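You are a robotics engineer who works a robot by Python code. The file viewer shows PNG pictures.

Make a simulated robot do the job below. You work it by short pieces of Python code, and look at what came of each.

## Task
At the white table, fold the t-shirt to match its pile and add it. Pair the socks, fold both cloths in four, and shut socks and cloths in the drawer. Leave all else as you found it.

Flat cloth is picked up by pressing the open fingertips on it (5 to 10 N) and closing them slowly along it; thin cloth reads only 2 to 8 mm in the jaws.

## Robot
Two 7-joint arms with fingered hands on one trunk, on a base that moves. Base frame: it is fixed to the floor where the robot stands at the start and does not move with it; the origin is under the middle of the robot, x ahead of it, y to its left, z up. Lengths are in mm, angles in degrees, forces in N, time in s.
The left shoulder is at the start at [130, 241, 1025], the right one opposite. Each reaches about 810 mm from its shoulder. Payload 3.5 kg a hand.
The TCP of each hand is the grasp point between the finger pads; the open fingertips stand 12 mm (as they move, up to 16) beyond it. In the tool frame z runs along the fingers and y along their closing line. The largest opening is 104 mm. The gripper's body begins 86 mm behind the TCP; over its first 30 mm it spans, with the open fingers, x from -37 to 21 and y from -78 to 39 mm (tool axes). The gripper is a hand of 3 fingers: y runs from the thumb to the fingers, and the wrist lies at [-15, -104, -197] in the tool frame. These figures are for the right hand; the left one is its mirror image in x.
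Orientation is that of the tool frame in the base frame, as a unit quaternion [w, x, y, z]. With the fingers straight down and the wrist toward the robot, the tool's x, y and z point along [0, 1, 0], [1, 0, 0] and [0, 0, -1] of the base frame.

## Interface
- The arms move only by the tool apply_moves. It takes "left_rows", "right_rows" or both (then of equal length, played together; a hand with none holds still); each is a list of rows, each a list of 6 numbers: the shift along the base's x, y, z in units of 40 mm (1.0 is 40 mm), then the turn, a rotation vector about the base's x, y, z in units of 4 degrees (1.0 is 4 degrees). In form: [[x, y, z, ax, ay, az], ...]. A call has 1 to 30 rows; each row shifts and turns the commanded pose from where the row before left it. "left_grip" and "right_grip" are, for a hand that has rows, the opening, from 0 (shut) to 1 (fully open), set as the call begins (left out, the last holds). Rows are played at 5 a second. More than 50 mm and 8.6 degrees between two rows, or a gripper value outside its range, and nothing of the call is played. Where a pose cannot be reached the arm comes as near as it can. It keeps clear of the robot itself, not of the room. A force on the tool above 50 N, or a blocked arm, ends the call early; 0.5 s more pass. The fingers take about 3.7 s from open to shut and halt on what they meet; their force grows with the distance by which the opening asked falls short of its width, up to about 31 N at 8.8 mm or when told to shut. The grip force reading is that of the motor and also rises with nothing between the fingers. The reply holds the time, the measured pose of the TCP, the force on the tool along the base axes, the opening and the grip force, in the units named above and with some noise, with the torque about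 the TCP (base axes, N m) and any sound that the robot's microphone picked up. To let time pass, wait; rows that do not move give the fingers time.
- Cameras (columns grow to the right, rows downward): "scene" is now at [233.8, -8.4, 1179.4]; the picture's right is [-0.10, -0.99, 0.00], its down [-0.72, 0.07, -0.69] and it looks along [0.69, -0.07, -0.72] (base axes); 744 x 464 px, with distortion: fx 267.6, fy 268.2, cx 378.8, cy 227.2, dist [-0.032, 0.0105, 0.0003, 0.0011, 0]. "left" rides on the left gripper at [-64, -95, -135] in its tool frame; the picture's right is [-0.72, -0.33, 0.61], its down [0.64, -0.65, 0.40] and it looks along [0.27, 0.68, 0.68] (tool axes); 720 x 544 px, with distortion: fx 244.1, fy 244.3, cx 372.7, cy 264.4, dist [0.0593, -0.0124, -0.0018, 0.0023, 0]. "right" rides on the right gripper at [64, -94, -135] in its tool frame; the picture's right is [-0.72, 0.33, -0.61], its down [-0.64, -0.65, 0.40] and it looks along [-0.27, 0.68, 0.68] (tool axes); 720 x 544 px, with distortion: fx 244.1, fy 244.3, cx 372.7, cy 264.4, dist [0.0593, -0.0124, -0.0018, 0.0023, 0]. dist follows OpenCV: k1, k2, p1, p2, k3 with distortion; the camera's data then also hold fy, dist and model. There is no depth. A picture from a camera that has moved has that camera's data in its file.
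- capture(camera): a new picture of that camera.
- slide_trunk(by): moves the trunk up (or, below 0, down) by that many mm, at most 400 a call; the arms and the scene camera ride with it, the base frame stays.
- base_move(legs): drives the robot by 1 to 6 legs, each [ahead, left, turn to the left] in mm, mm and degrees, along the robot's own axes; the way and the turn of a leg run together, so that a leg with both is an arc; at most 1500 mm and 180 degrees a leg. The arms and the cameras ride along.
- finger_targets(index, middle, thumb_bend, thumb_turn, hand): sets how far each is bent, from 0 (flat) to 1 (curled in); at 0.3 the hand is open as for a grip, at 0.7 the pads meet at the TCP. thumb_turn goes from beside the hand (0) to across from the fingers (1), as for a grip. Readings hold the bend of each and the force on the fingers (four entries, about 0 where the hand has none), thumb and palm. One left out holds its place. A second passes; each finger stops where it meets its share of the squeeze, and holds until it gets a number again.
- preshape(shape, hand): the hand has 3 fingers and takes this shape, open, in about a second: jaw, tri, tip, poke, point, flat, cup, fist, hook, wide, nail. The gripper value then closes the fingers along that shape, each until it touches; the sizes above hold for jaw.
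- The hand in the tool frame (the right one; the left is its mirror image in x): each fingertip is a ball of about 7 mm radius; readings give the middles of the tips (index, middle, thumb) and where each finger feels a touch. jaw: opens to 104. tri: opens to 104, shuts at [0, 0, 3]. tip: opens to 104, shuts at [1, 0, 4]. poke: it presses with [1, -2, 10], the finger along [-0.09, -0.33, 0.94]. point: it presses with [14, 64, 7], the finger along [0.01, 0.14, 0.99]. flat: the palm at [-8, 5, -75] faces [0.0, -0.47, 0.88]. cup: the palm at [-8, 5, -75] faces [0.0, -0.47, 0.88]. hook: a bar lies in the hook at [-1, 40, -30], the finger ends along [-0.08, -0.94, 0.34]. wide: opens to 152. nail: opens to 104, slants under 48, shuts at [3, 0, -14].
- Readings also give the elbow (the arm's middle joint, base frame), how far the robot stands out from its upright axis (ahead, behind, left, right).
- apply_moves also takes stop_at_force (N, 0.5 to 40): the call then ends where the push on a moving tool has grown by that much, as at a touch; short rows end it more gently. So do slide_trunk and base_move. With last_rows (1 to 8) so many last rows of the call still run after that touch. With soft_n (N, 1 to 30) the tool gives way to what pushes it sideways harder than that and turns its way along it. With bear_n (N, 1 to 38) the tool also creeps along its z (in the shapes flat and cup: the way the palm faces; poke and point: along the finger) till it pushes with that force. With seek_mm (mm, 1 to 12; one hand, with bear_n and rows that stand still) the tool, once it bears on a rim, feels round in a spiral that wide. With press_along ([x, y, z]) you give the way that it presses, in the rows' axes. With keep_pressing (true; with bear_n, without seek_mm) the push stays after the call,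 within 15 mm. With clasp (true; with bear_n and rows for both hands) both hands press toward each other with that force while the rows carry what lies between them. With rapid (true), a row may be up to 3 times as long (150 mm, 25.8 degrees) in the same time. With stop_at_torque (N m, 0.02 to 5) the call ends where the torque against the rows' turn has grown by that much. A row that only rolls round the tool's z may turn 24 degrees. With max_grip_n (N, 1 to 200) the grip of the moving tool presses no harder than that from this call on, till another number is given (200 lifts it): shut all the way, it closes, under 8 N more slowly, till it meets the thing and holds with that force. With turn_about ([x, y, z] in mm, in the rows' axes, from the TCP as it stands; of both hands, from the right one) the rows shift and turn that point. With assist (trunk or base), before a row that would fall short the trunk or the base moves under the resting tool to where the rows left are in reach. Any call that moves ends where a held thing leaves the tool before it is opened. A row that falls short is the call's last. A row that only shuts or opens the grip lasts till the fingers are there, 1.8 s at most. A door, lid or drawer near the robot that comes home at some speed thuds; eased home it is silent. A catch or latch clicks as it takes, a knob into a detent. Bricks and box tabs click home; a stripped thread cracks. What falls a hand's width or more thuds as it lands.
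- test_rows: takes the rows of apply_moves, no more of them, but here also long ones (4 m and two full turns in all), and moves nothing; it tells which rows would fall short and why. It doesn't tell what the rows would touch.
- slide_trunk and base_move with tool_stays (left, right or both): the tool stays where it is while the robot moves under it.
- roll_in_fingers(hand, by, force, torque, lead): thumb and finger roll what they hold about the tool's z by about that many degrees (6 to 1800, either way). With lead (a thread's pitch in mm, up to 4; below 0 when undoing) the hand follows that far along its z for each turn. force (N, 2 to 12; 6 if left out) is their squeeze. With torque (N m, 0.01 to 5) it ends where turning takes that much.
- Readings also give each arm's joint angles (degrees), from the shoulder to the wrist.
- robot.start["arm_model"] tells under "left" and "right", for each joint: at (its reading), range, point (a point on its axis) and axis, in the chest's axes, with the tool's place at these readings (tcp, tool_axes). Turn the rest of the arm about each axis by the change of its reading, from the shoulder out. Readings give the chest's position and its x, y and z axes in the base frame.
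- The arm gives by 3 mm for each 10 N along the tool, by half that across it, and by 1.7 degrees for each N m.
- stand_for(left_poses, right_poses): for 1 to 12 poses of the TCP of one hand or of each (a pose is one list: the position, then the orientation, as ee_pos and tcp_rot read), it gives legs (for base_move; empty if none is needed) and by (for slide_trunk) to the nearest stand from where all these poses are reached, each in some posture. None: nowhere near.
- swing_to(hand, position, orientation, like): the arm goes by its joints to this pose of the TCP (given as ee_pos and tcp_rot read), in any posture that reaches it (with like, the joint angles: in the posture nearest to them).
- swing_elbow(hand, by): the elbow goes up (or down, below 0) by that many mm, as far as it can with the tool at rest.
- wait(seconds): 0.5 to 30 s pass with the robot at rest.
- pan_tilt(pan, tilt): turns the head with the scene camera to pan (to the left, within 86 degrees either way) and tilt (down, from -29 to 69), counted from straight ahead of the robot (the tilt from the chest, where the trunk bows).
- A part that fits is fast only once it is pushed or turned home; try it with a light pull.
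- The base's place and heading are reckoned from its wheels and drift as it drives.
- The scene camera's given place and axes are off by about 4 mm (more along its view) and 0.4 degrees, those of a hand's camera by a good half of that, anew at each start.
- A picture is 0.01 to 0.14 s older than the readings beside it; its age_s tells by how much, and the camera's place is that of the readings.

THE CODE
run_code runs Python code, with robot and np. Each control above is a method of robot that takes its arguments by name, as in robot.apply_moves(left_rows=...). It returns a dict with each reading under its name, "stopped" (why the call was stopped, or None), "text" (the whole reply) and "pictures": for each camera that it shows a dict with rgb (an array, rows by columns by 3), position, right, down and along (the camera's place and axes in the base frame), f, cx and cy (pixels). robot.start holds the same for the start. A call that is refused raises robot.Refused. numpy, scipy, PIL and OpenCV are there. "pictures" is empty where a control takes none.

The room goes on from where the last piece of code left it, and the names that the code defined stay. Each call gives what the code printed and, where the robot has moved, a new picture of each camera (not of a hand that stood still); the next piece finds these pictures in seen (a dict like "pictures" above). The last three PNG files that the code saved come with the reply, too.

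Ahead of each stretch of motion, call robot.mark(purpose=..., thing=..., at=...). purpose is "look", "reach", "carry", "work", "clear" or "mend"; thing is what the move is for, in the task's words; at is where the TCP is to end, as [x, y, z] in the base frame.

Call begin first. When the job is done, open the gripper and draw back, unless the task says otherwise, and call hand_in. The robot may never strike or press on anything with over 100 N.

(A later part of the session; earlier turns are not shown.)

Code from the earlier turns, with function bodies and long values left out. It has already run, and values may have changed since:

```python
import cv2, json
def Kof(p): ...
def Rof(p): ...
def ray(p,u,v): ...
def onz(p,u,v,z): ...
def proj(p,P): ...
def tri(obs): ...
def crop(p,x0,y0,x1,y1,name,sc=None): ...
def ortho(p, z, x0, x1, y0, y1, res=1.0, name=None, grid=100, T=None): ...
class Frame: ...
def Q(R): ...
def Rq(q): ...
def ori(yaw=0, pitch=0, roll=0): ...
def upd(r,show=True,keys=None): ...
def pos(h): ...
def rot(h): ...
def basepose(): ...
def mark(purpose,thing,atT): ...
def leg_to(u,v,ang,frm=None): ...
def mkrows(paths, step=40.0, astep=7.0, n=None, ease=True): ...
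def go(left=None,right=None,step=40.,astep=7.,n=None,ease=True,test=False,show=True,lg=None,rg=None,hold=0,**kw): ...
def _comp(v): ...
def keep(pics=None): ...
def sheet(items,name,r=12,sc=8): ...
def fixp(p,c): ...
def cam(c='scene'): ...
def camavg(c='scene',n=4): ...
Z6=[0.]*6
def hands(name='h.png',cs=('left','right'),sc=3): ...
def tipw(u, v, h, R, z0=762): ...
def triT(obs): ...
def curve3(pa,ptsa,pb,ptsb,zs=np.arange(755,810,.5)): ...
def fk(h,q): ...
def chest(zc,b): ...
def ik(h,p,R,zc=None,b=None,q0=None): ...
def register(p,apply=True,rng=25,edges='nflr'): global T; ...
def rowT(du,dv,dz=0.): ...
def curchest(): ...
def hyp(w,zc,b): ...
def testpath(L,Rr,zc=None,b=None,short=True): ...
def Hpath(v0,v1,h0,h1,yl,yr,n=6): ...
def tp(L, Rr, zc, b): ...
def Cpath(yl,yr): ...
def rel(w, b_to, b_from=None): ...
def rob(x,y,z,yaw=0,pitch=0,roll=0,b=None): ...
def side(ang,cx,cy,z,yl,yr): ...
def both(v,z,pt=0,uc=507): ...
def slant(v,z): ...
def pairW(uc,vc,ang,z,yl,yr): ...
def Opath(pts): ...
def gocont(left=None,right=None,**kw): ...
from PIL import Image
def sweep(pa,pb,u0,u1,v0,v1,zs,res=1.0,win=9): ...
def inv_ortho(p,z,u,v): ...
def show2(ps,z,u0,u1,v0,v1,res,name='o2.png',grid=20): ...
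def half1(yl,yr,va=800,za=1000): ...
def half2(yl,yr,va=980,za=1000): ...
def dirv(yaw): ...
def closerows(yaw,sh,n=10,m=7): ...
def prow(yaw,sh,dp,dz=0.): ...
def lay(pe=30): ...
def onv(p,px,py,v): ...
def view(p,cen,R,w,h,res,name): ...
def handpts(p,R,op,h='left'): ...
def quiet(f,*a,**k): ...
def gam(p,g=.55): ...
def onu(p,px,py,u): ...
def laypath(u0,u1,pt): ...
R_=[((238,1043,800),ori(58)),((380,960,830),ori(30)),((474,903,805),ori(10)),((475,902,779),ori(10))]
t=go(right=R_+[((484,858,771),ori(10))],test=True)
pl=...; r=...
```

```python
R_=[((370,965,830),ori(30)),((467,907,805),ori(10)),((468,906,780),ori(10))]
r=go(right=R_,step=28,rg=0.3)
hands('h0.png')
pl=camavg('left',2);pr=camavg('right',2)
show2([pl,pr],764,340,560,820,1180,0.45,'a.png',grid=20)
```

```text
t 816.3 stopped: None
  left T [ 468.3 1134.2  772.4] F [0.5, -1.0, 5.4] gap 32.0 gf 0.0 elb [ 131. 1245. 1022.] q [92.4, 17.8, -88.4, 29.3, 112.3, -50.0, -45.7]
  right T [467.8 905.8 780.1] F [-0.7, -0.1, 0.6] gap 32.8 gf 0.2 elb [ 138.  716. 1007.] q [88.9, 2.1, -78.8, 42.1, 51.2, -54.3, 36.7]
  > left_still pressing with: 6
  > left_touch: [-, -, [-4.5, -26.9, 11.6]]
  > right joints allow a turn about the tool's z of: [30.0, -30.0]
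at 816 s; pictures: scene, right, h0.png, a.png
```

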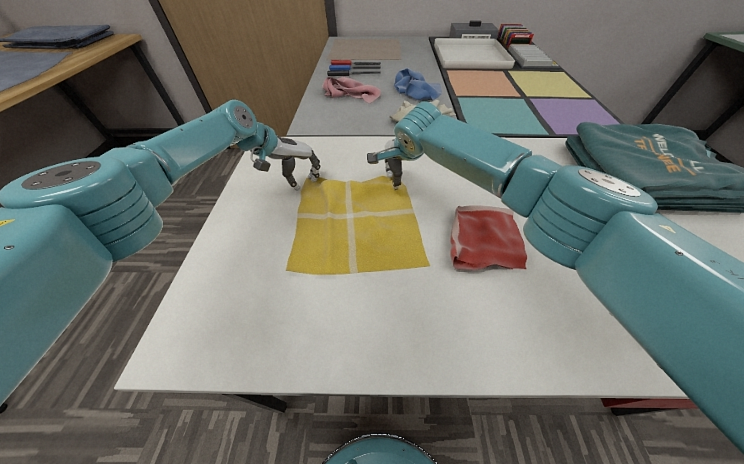

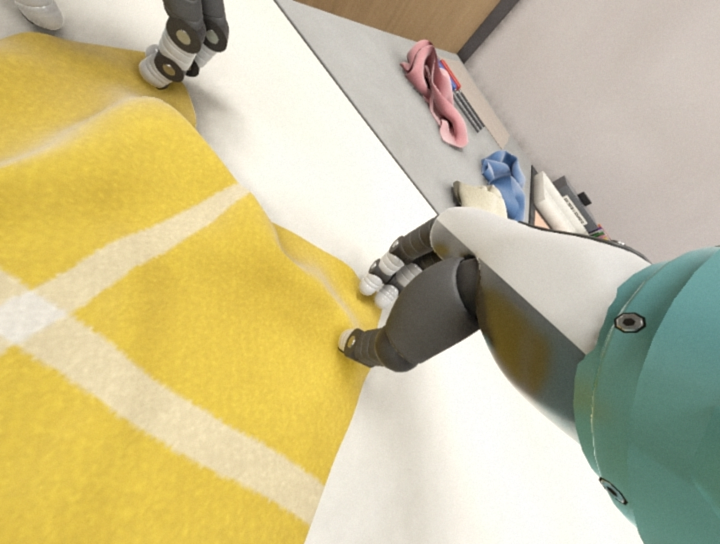

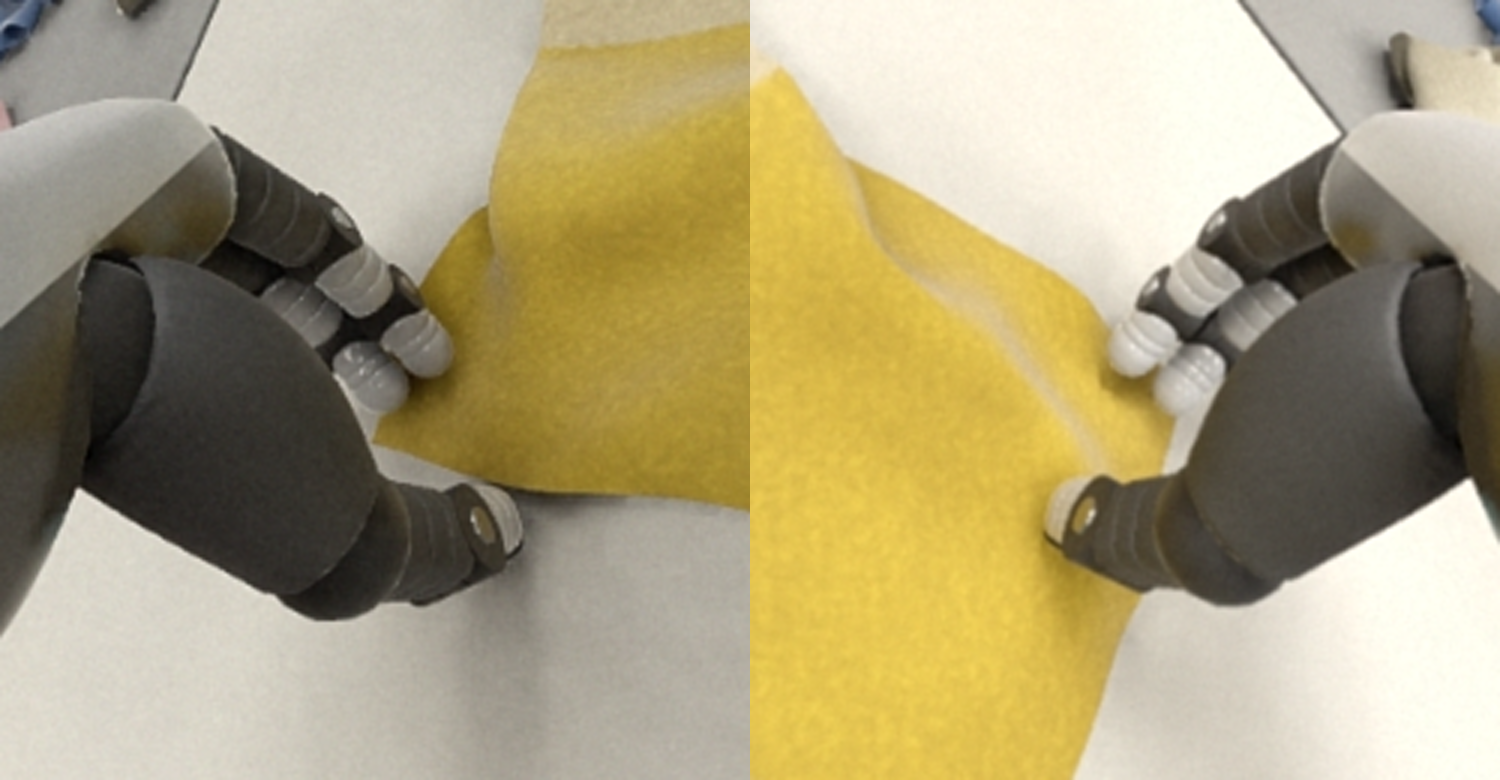

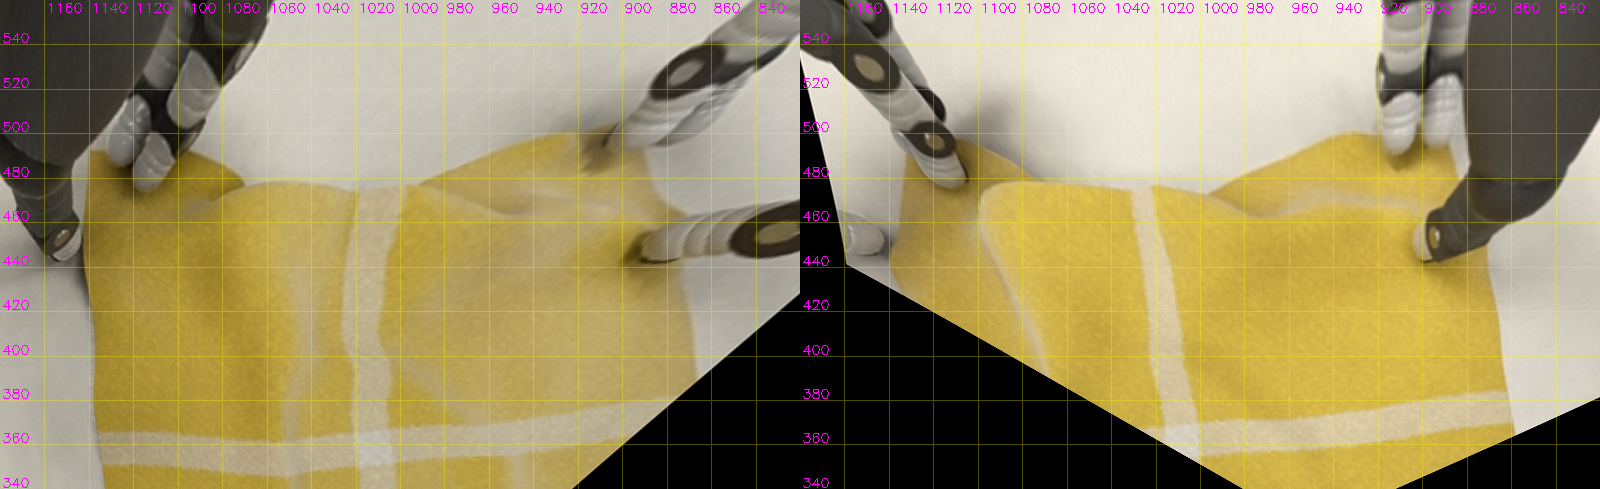

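```python
t=go(right=[((468,906,778),ori(10,-8)),((474,862,773),ori(10,-8))],test=True)
if 'every row is in reach' in t['text']:
    go(right=[((468,906,779),ori(10,-8))],show=False)
    mark('mend','yellow cloth',(473,864,775))
    r=robot.apply_moves(right_rows=[Z6]*3+[rowT(5/7,-42/7)]*7,bear_n=3.5,press_along=[0,0,-1]);upd(r,True)
    hands('h0.png')
    pl=camavg('left',2);pr=camavg('right',2)
    show2([pl,pr],764,340,560,820,1180,0.45,'a.png',grid=20)
```

```text
TEST 3 right hand would fall short: row 2 (row 2: the arm is stretched; short by 4.0 mm and 1.0 degrees; another posture of the arm reaches the last pose; with assist the robot looks for a place from which the rows are in reach)
right fingertips at the last pose, as now bent (base frame): [[852.0, 482.0, 767.0], [859.0, 467.0, 766.0], [814.0, 456.0, 773.0]]
at 816 s; pictures: scene
```

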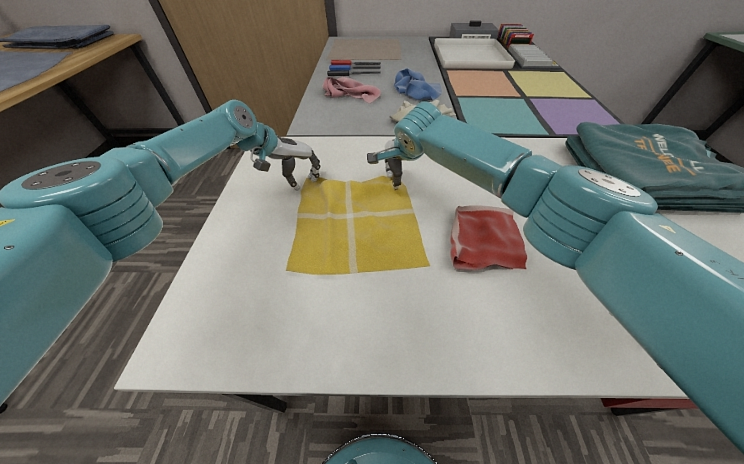

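```python
t=go(right=[((467,906,778),ori(10,-5)),((471,862,773),ori(10,-5))],test=True)
if 'every row is in reach' in t['text']:
    go(right=[((467,906,778),ori(10,-5))],show=False)
    mark('mend','yellow cloth',(471,864,774))
    r=robot.apply_moves(right_rows=[Z6]*3+[rowT(4/7,-42/7)]*7,bear_n=3.5,press_along=[0,0,-1]);upd(r,True)
    hands('h0.png')
    pl=camavg('left',2);pr=camavg('right',2)
    show2([pl,pr],764,340,560,820,1180,0.45,'a.png',grid=20)
```

```text
TEST 3 every row is in reach
right fingertips at the last pose, as now bent (base frame): [[849.0, 481.0, 768.0], [857.0, 466.0, 767.0], [811.0, 455.0, 772.0]]
t 819.6 stopped: None
  left T [ 468.  1134.4  772.4] F [-1.0, -0.1, 6.6] gap 31.0 gf 0.0 elb [ 132. 1245. 1022.] q [92.4, 17.6, -88.3, 28.9, 112.4, -50.2, -45.8]
  right T [471.  864.5 774.6] F [-0.5, 0.4, 2.4] gap 32.4 gf 0.0 elb [ 139.  710. 1009.] q [89.0, 3.2, -75.4, 36.3, 55.9, -56.3, 27.0]
  > left_still pressing with: 6
  > left_touch: [-, -, [-4.2, -26.2, 12.2]]
  > right joints allow a turn about the tool's z of: [30.0, -20.0]
at 820 s; pictures: scene, right, h0.png, a.png
```

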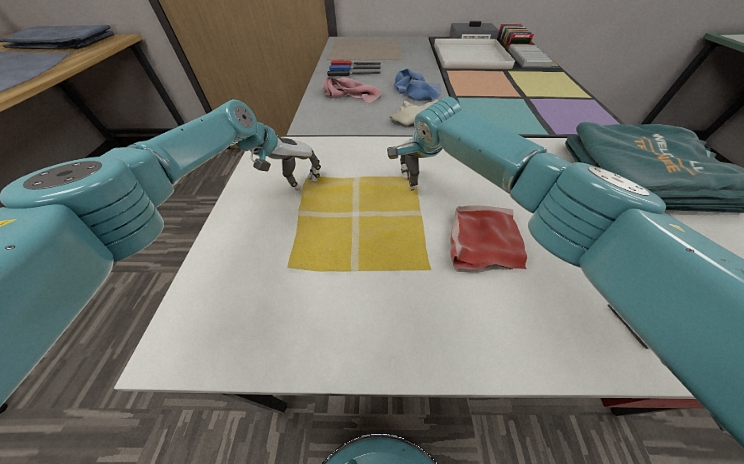

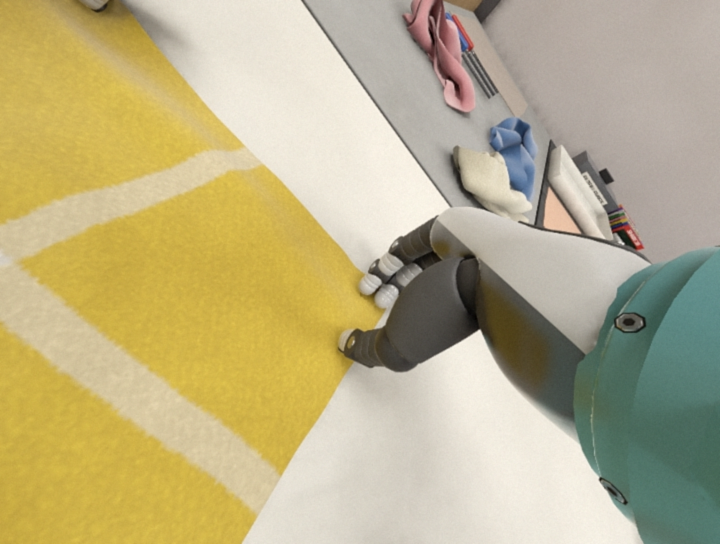

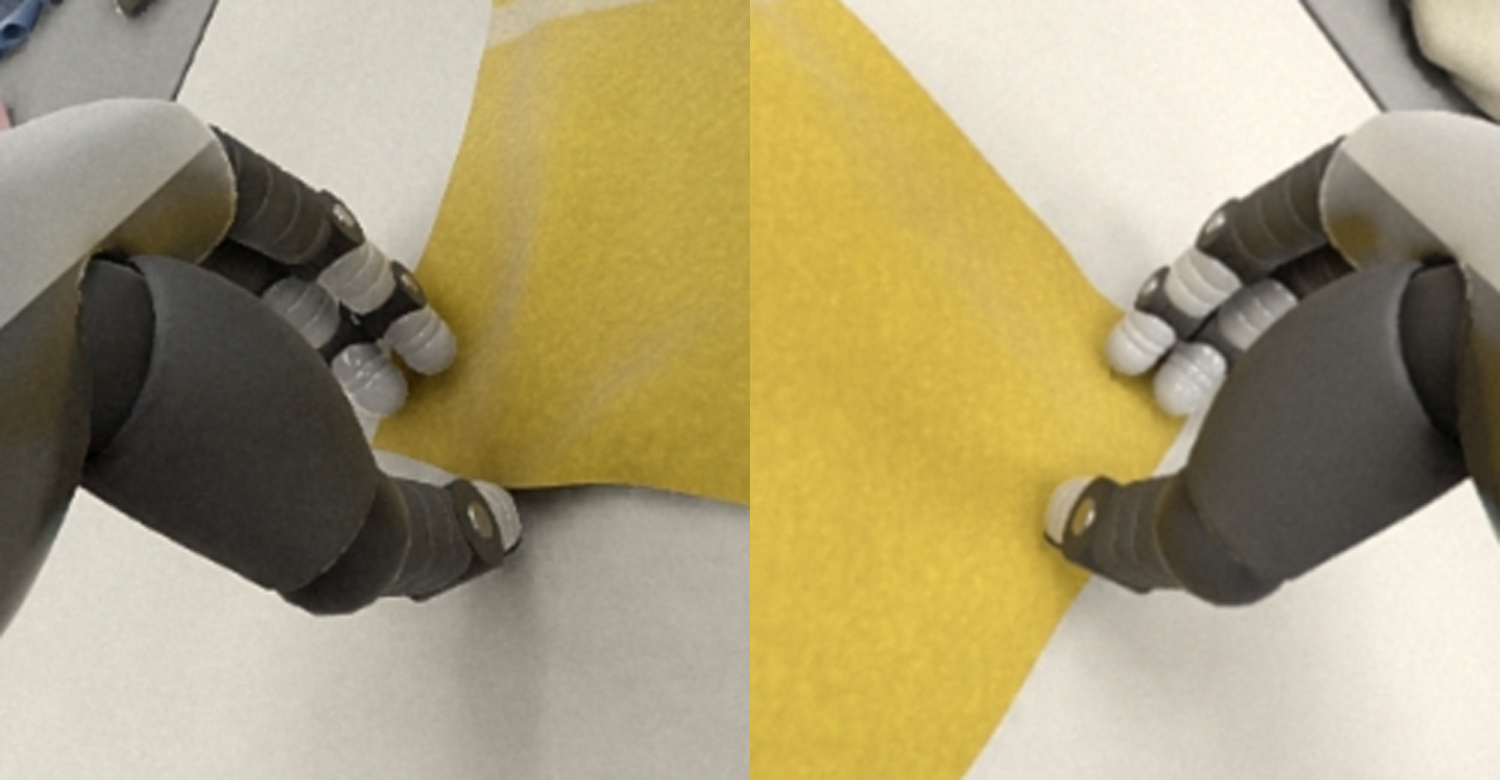

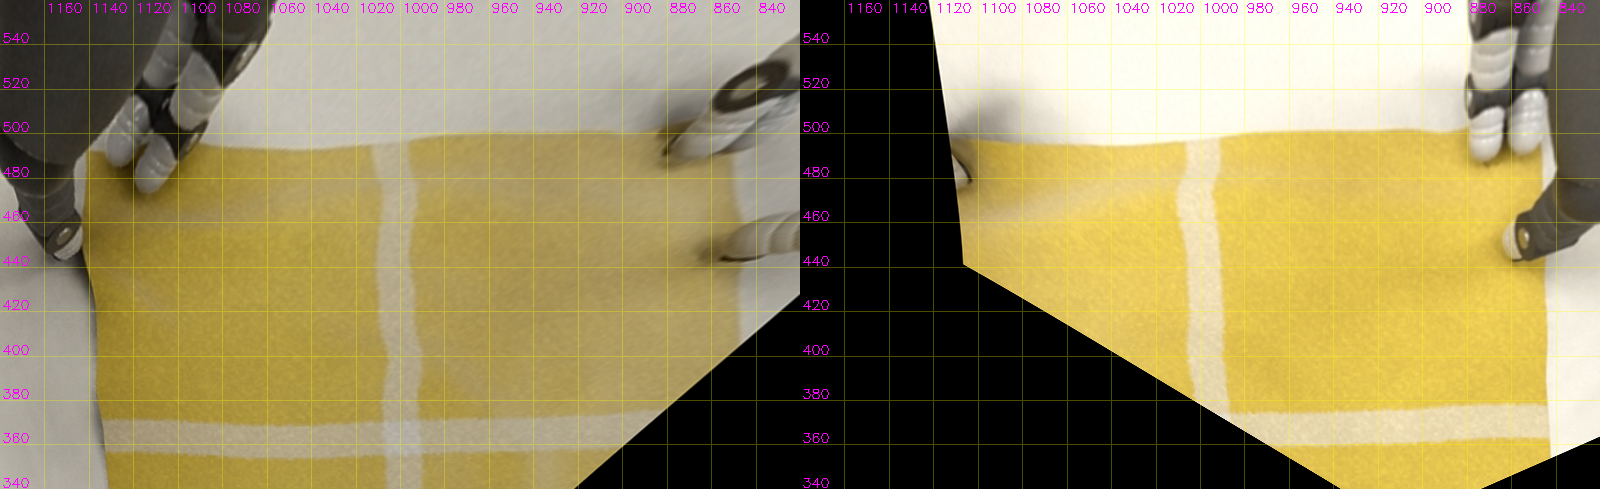

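```python
pL=pos('left');pR=pos('right')
mark('reach','yellow cloth',(356,1112,830))
L=[((pL[0]-2,pL[1],800),ori(-45)),((400,1122,830),ori(-18)),((356,1112,830),ori(0))]
R_=[((pR[0]-3,pR[1],800),ori(10,-3)),((400,865,830),ori(3)),((359,865,830),ori(0))]
r=gocont(left=L,right=R_,step=25)
ps=camavg('scene',4);pl=camavg('left',2);pr=camavg('right',2)
show2([ps,pl,pr],763,180,540,800,1180,0.75,'a.png',grid=20)
crop(ps,270,160,450,285,'b.png')
```

```text
t 822.8 stopped: None
  left T [ 354.9 1112.5  825.5] F [-0.6, 0.7, 0.4] gap 31.7 gf 0.0 elb [  94. 1344. 1109.] q [112.8, 37.9, -113.0, 100.3, 55.7, -57.1, 77.2]
  right T [359.4 864.1 827.9] F [-0.5, 0.3, 0.4] gap 32.4 gf 0.0 elb [ 123.  603. 1005.] q [87.4, 23.7, -77.9, 93.0, 41.0, -81.3, 68.3]
  > left joints allow a turn about the tool's z of: [120.0, -120.0]
  > right joints allow a turn about the tool's z of: [90.0, -110.0]
at 823 s; pictures: scene, right, left, a.png, b.png
```

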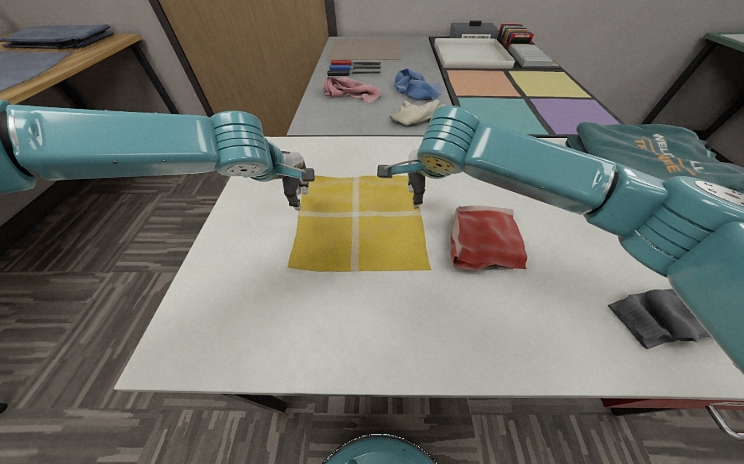

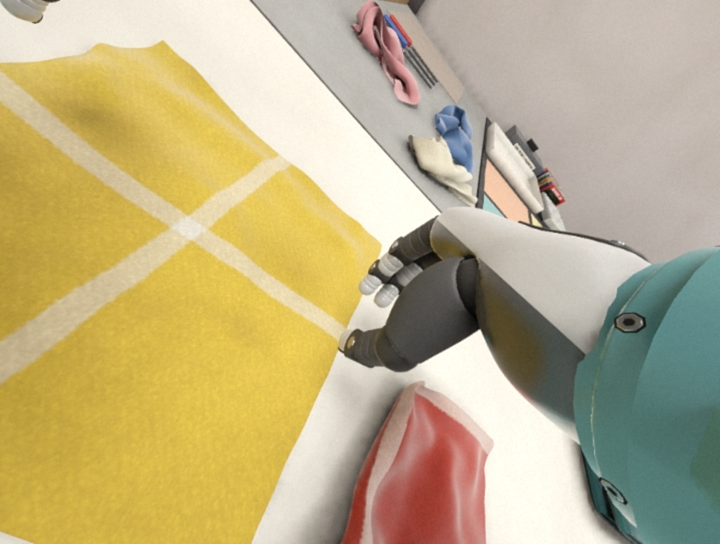

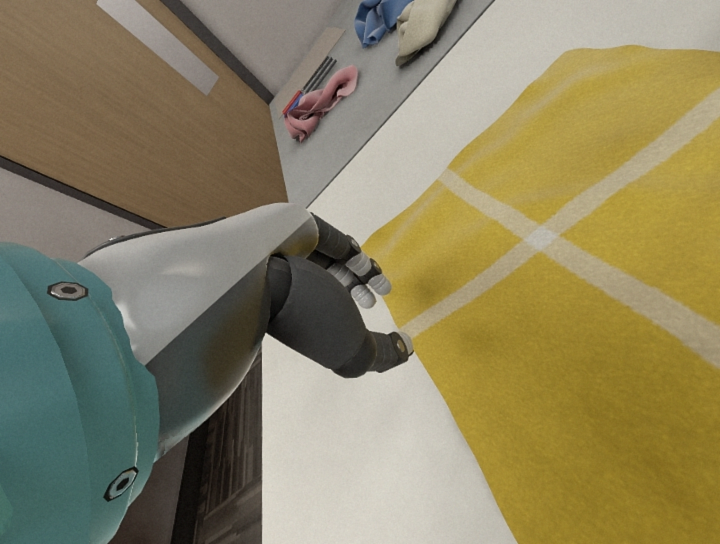

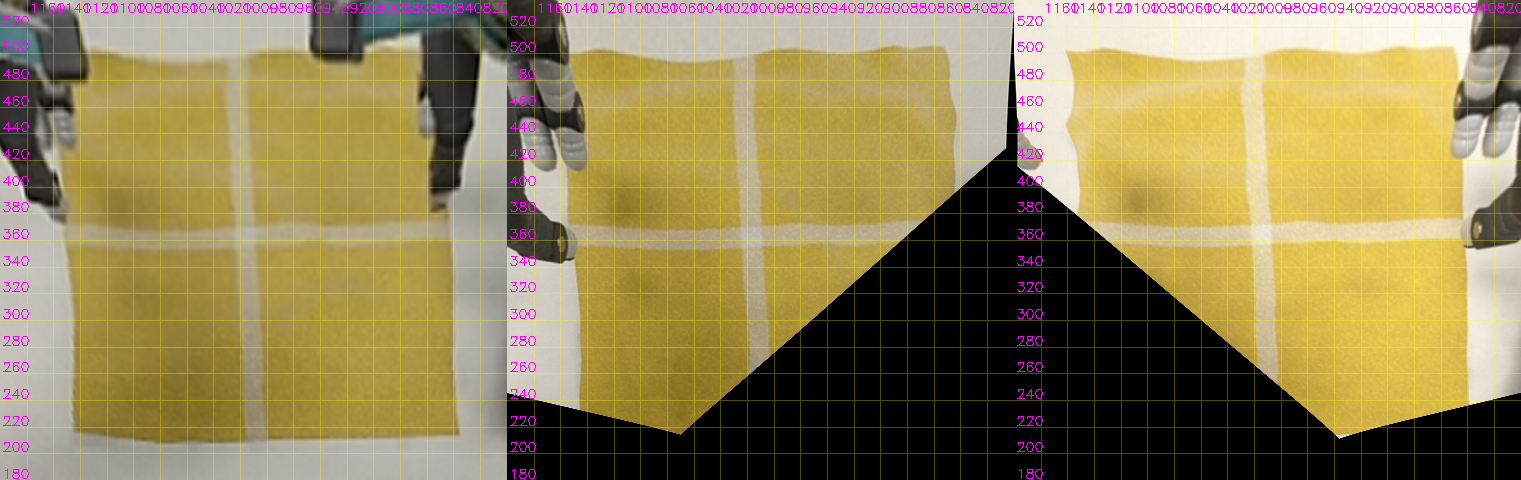

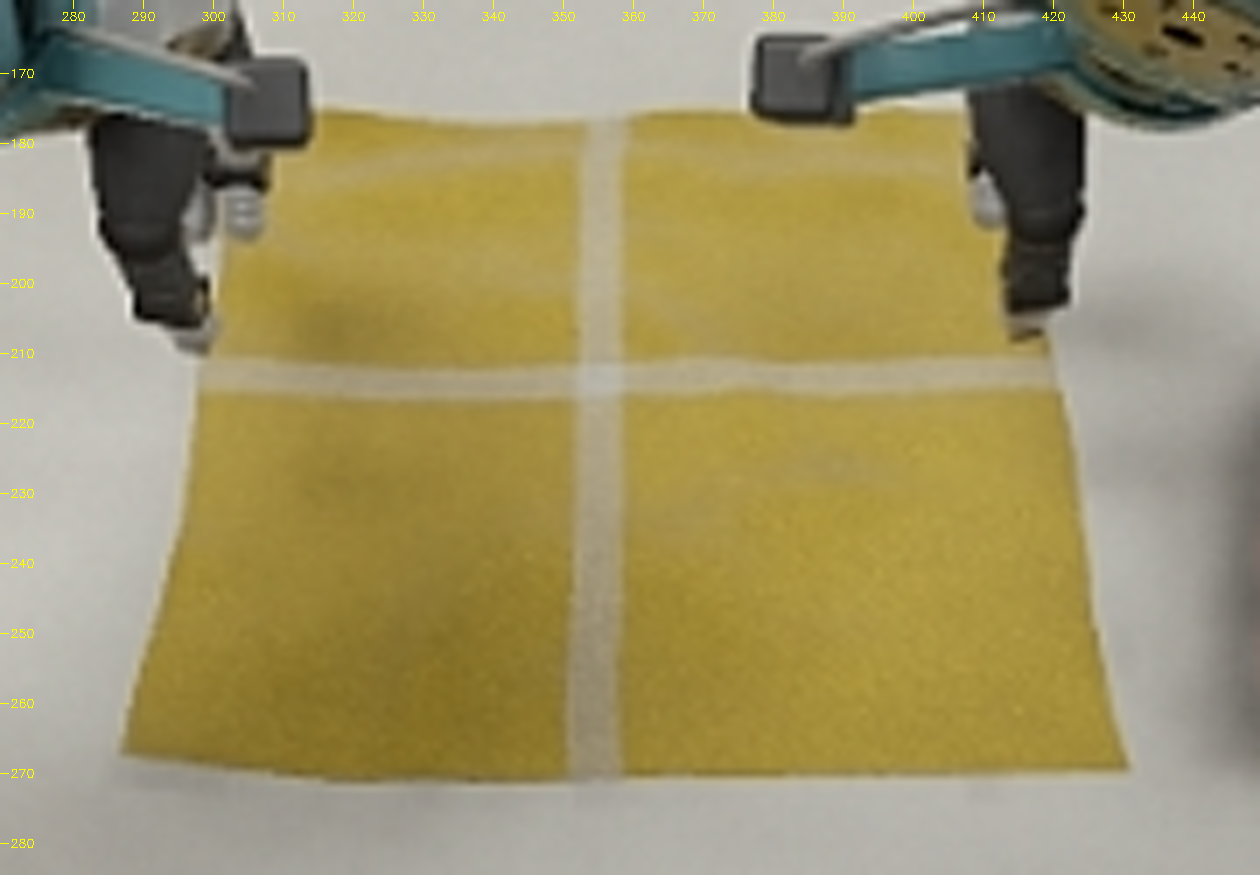

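```python
UL,UR=358.,359.5
def f1(u0):
    W=[(358,860),(350,935),(u0+40,940),(u0,925),(u0+35,904),(u0+80,887),(u0+125,842),(u0+145,797),(u0+150,780)]
    return [((u,1112,z),ori(0)) for u,z in W],[((u+1,863,z),ori(0)) for u,z in W]
L,R_=f1(218);t=go(left=L,right=R_,test=True)
mark('reach','yellow cloth',(UL,1112,773))
r=go(left=[((UL,1112,800),ori(0)),((UL,1112,778),ori(0))],right=[((UR,863,800),ori(0)),((UR,863,778),ori(0))],lg=0.55,rg=0.55,step=12,show=False)
r=robot.apply_moves(left_rows=[Z6]*4,right_rows=[Z6]*4,bear_n=7);upd(r,True)
hands('h0.png')
```

```text
TEST 14 every row is in reach
left fingertips at the last pose, as now bent (base frame): [[682.0, 674.0, 776.0], [677.0, 690.0, 776.0], [635.0, 666.0, 778.0]]
right fingertips at the last pose, as now bent (base frame): [[753.0, 449.0, 776.0], [758.0, 433.0, 777.0], [710.0, 429.0, 777.0]]
t 825.5 stopped: None
  left T [ 358.3 1111.9  772.4] F [-1.3, 1.0, 6.0] gap 55.8 gf 0.1 elb [ 101. 1334. 1078.] q [105.6, 35.5, -113.8, 95.8, 48.7, -54.0, 80.1]
  right T [359.7 863.6 772.1] F [-0.4, -0.8, 7.6] gap 56.9 gf 0.1 elb [114. 607. 980.] q [82.4, 23.2, -81.3, 89.6, 35.6, -75.0, 70.3]
  > left_mean force: [-0.78, 0.7, 2.8]
  > right_mean force: [-0.34, 0.08, 3.14]
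  > left joints allow a turn about the tool's z of: [30.0, -110.0]
  > right joints allow a turn about the tool's z of: [90.0, -110.0]
at 826 s; pictures: scene, right, left, h0.png
```

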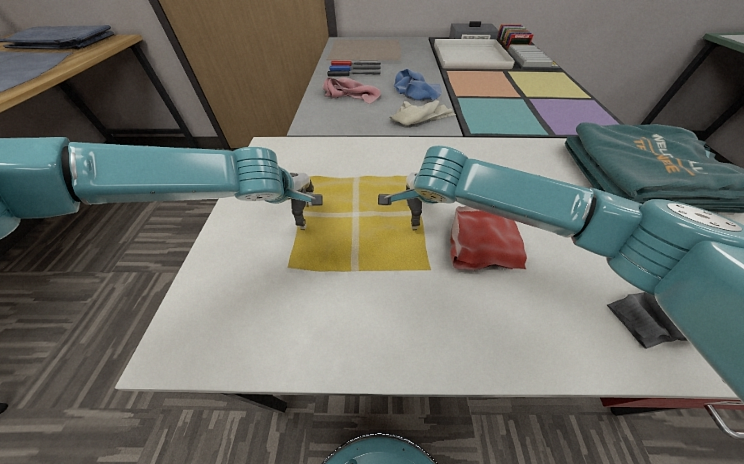

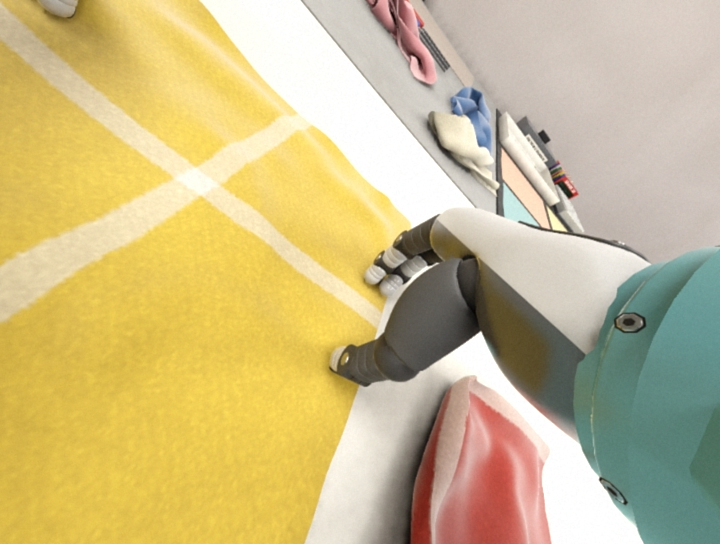

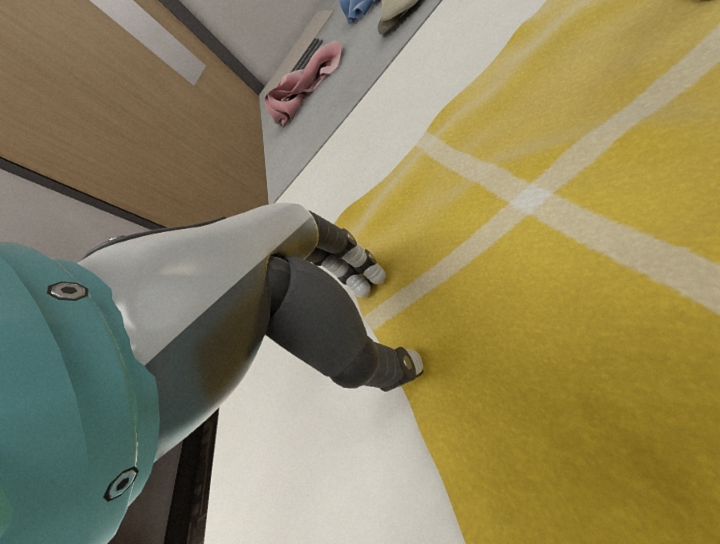

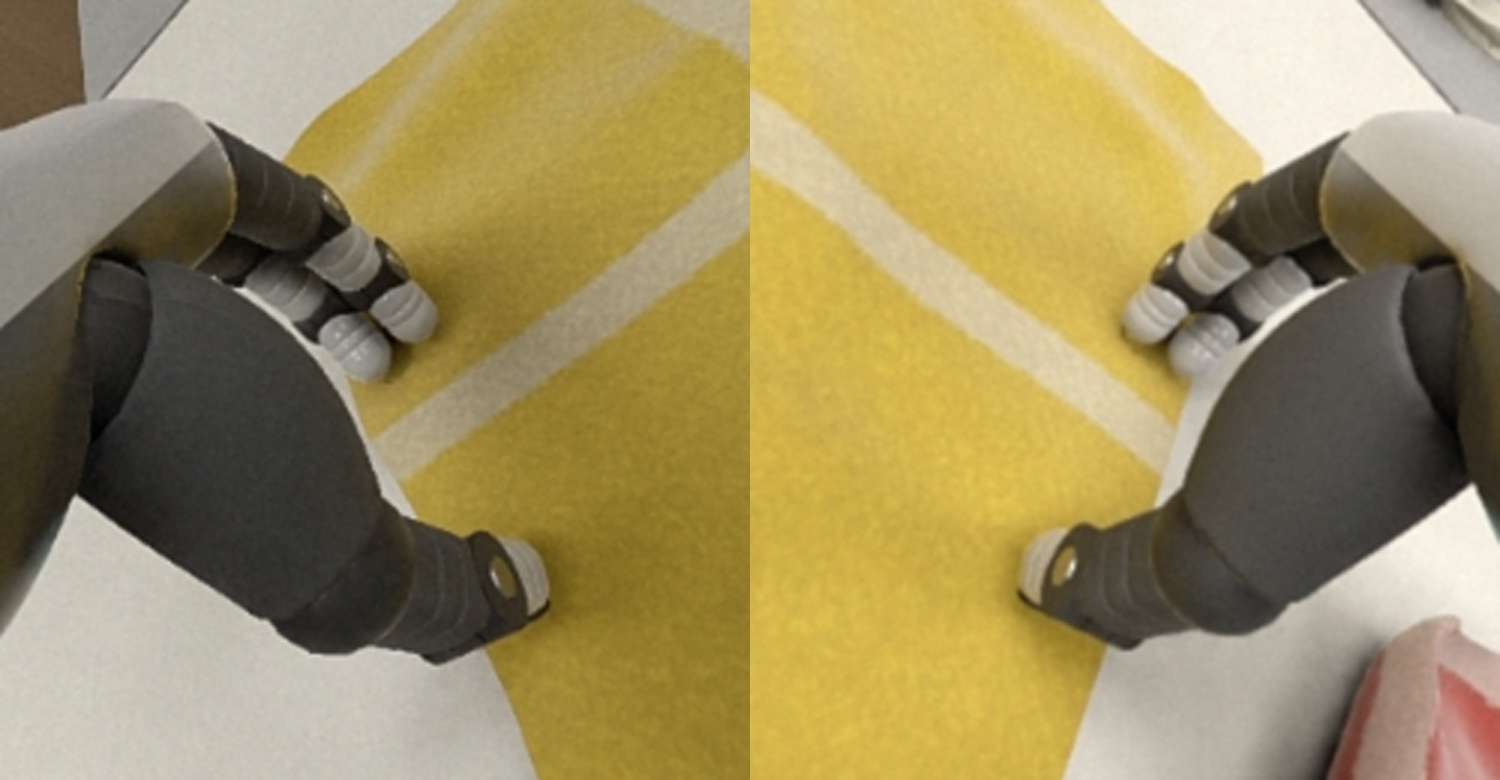

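```python
mark('work','yellow cloth',(UL,1112,773))
r=robot.apply_moves(left_rows=[Z6]*12,right_rows=[Z6]*12,left_grip=0,right_grip=0,bear_n=7,max_grip_n=20);upd(r,True)
print(r['left_fingertips'],r['right_fingertips'])
hands('h0.png')
```

```text
t 828.5 stopped: None
  left T [ 358.2 1111.3  773. ] F [-0.8, 0.3, 9.2] gap 0.0 gf 20.3 elb [ 101. 1334. 1078.] q [105.6, 35.5, -113.5, 95.7, 49.3, -54.0, 79.7]
  right T [358.7 864.2 773. ] F [-1.3, 0.8, 6.6] gap 0.0 gf 20.0 elb [115. 606. 980.] q [82.4, 23.2, -81.1, 89.7, 36.0, -75.2, 70.1]
  > left_mean force: [0.25, 0.96, 7.21]
  > left_touch: [-, -, [-3.0, -14.9, 13.0]]
  > right_mean force: [-0.19, 0.03, 7.22]
  > left joints allow a turn about the tool's z of: [30.0, -110.0]
  > right joints allow a turn about the tool's z of: [90.0, -110.0]
[[-7.2, 3.7, 5.5], [11.5, 4.1, 4.2], [-0.1, -10.3, 3.7]] [[4.8, 0.1, 3.9], [-10.7, 3.0, 3.3], [-0.2, -12.8, 3.5]]
at 829 s; pictures: scene, right, left, h0.png
```

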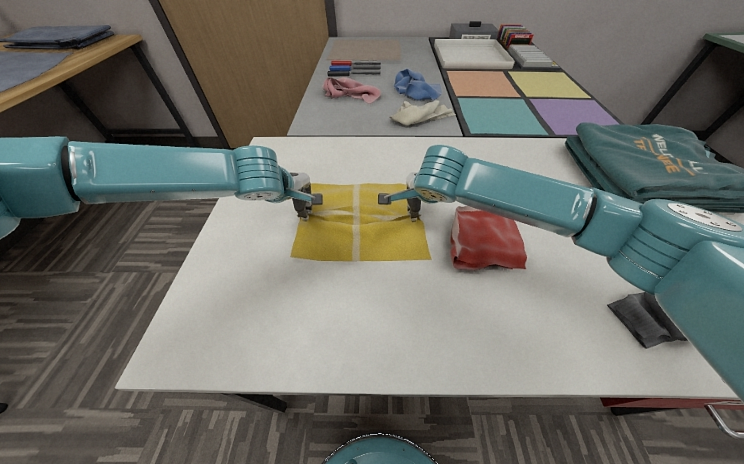

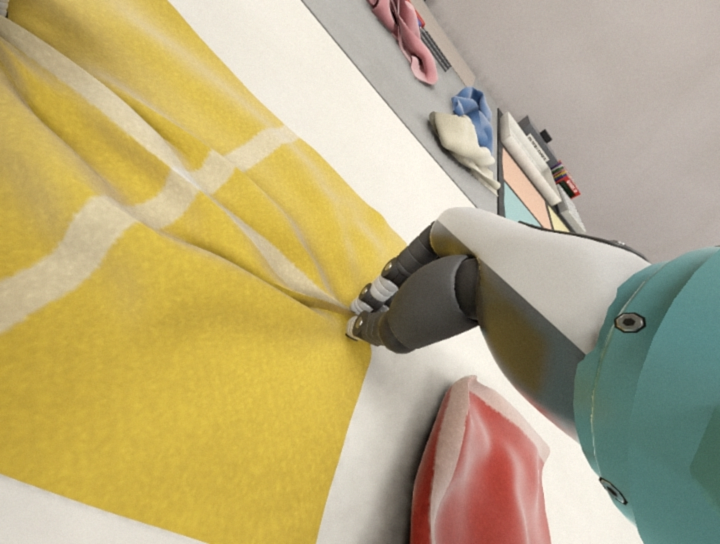

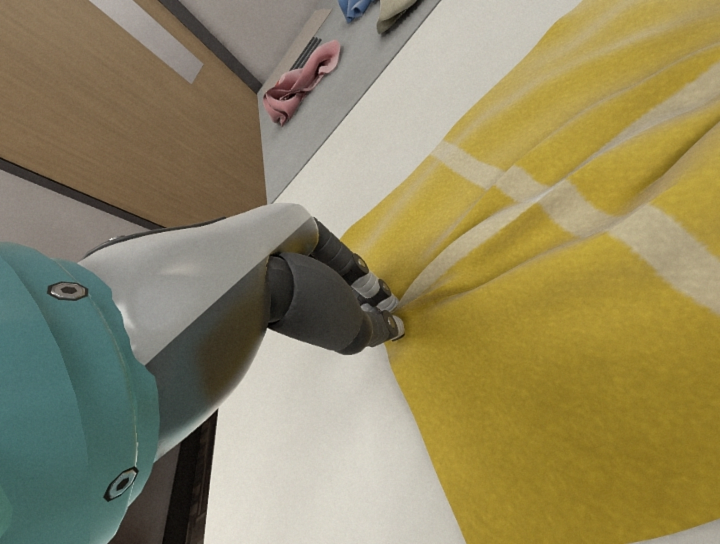

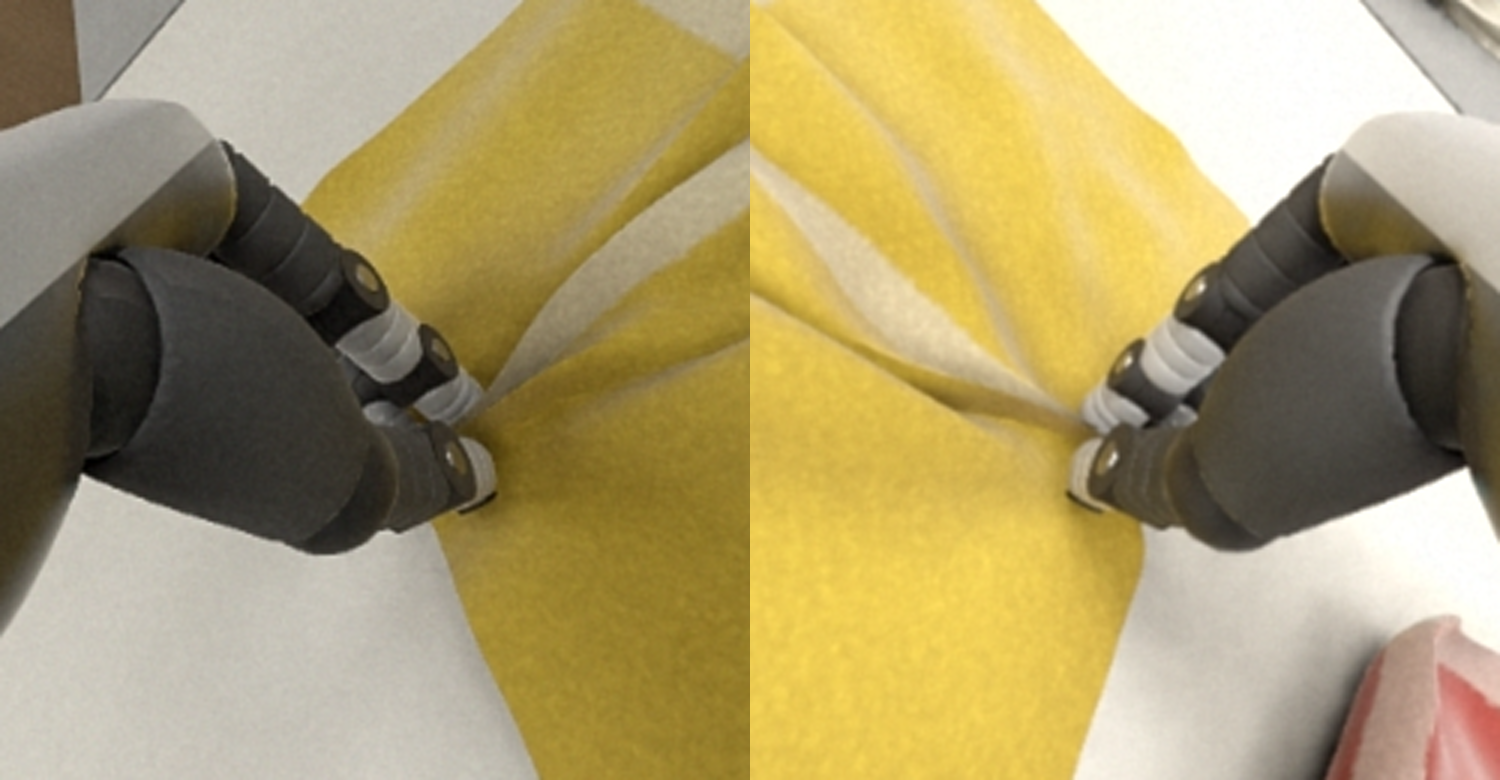

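```python
W=[(358,850),(345,925),(265,938),(220,925)]
L=[((u,1112,z),ori(0)) for u,z in W];R_=[((u+1,863,z),ori(0)) for u,z in W]
mark('work','yellow cloth',(220,1112,925))
r=go(left=L,right=R_,step=20)
print(r['left_fingertips'],r['right_fingertips'])
ps=camavg('scene',3);crop(ps,220,150,500,340,'b.png')
```

```text
t 832.6 stopped: None
  left T [ 219.7 1112.6  920.3] F [-0.5, 0.8, -0.4] gap 0.0 gf 20.2 elb [  41. 1392. 1159.] q [127.4, 50.0, -107.6, 133.6, 64.0, -76.7, 88.0]
  right T [221.7 862.4 920.4] F [-0.8, 0.3, 1.1] gap 0.0 gf 20.2 elb [ 120.  572. 1071.] q [100.5, 30.0, -78.8, 126.2, 55.7, -101.7, 89.4]
  > left joints allow a turn about the tool's z of: [230.0, -100.0]
  > right joints allow a turn about the tool's z of: [120.0, -240.0]
[[-6.9, 2.8, 4.1], [10.9, 2.3, 2.7], [-0.4, -9.6, 4.1]] [[6.3, 0.8, 4.0], [-10.7, 3.0, 3.3], [-0.1, -10.8, 3.6]]
at 833 s; pictures: scene, right, left, b.png
```

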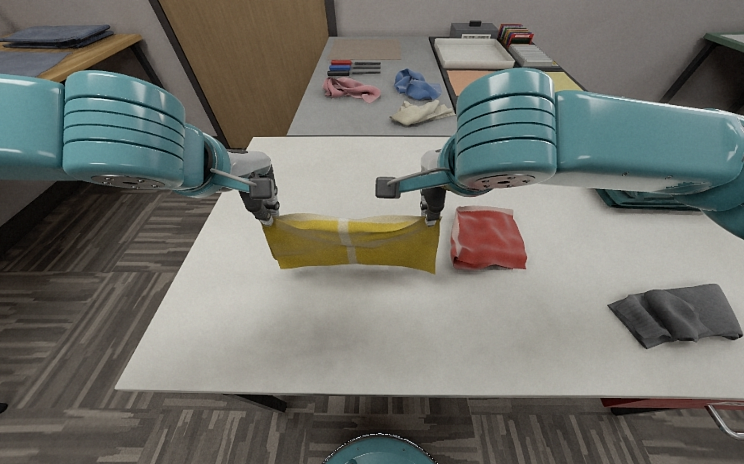

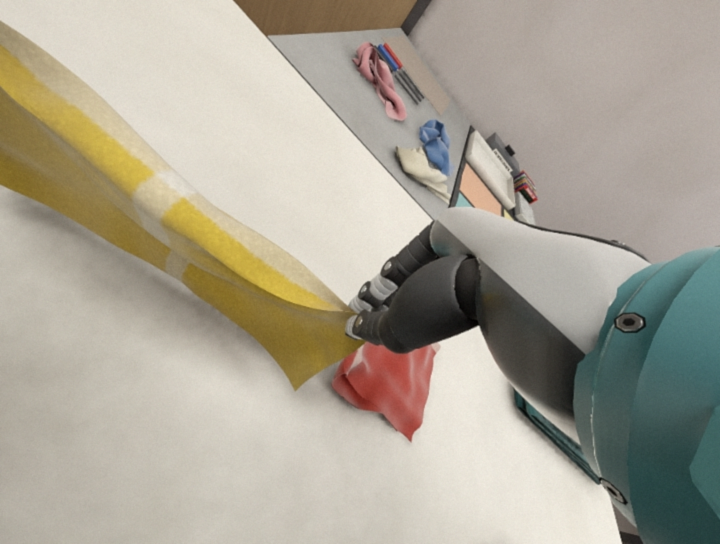

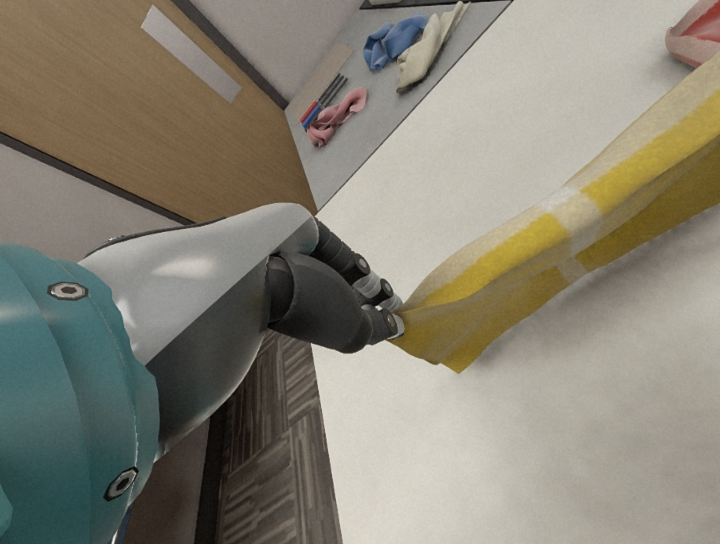

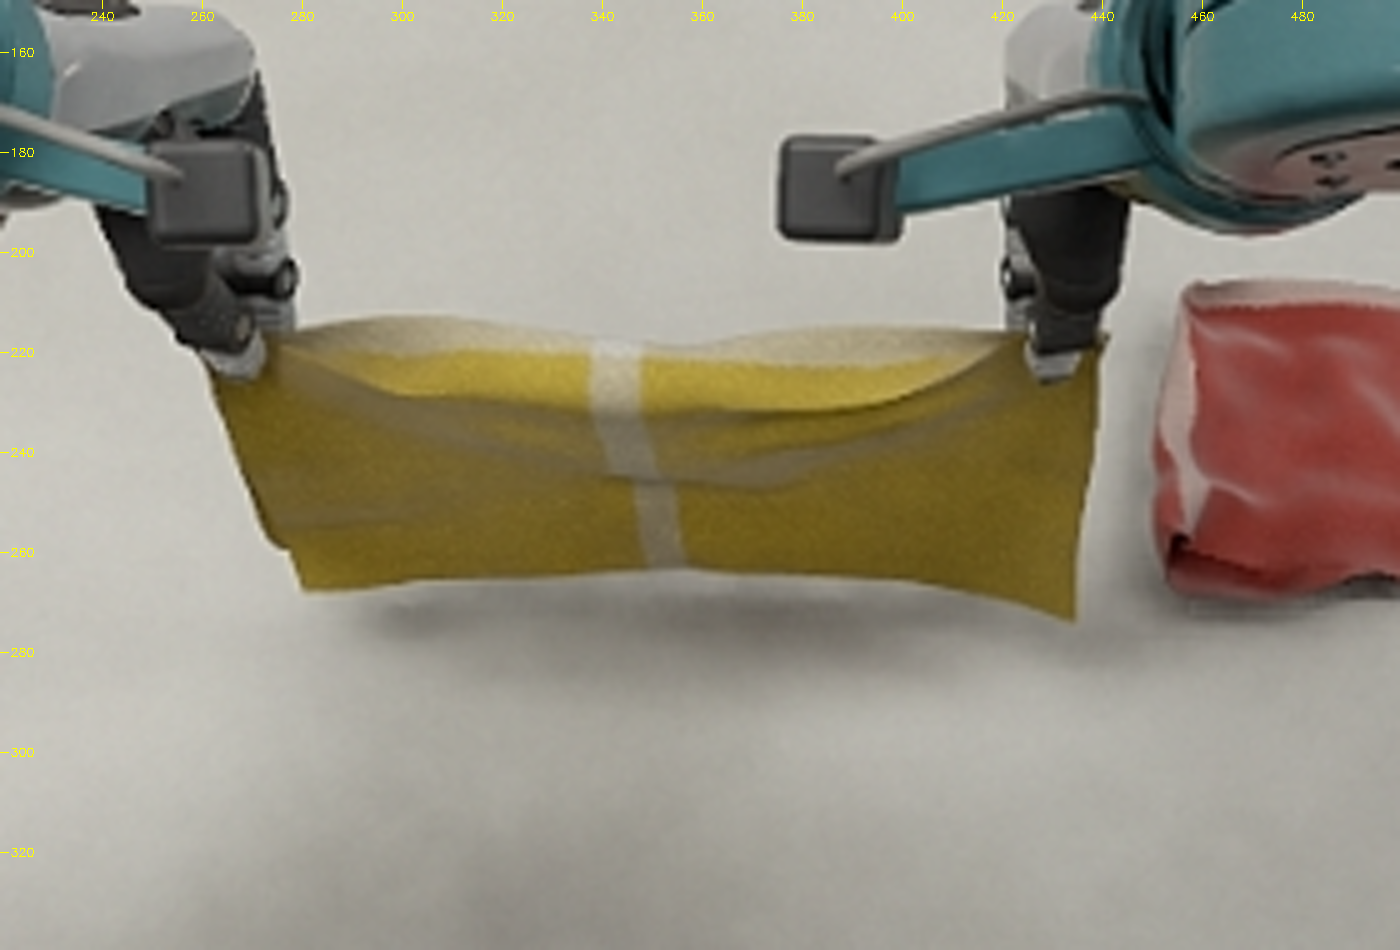

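```python
pl=cam('left');pr=cam('right')
print(triT([(ps,434.5,274),(pr,296,390)]),triT([(ps,280,267.5),(pl,460,373)]))
print(triT([(ps,353,263.5),(pl,574,282),(pr,175,274)]))
```

```text
(array([185.9, 836.2, 796. ]), [1.0, 1.0]) (array([ 190.1, 1119.3,  806.7]), [0.3, 0.3])
(array([216. , 990.1, 779.9]), [0.5, 3.1, 2.7])
at 833 s; pictures: none, as the robot has not moved
```

```python
W=[(234,906),(275,893),(325,860),(363,815),(380,780)]
L=[((u,1112,z),ori(0)) for u,z in W];R_=[((u+1,863,z),ori(0)) for u,z in W]
mark('work','yellow cloth',(380,1112,780))
r=go(left=L,right=R_,step=16)
print(r['left_fingertips'],r['right_fingertips'])
ps=camavg('scene',3);crop(ps,260,170,460,300,'b.png')
```

```text
t 836.8 stopped: None
  left T [ 380.1 1111.8  780.8] F [-1.0, 0.5, 0.4] gap 0.0 gf 19.9 elb [ 106. 1325. 1081.] q [106.2, 33.6, -113.1, 90.6, 52.5, -52.4, 76.0]
  right T [380.4 862.6 780.5] F [-0.6, 0.0, 0.0] gap 0.0 gf 20.2 elb [ 125.  615. 1004.] q [88.1, 21.6, -86.4, 84.1, 41.1, -71.1, 69.8]
  > left joints allow a turn about the tool's z of: [30.0, -100.0]
  > right joints allow a turn about the tool's z of: [80.0, -90.0]
[[-6.9, 2.8, 4.1], [10.9, 2.3, 2.7], [-0.4, -9.6, 4.1]] [[6.3, 0.8, 4.0], [-10.7, 3.0, 3.3], [-0.1, -10.8, 3.6]]
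at 837 s; pictures: scene, right, left, b.png
```

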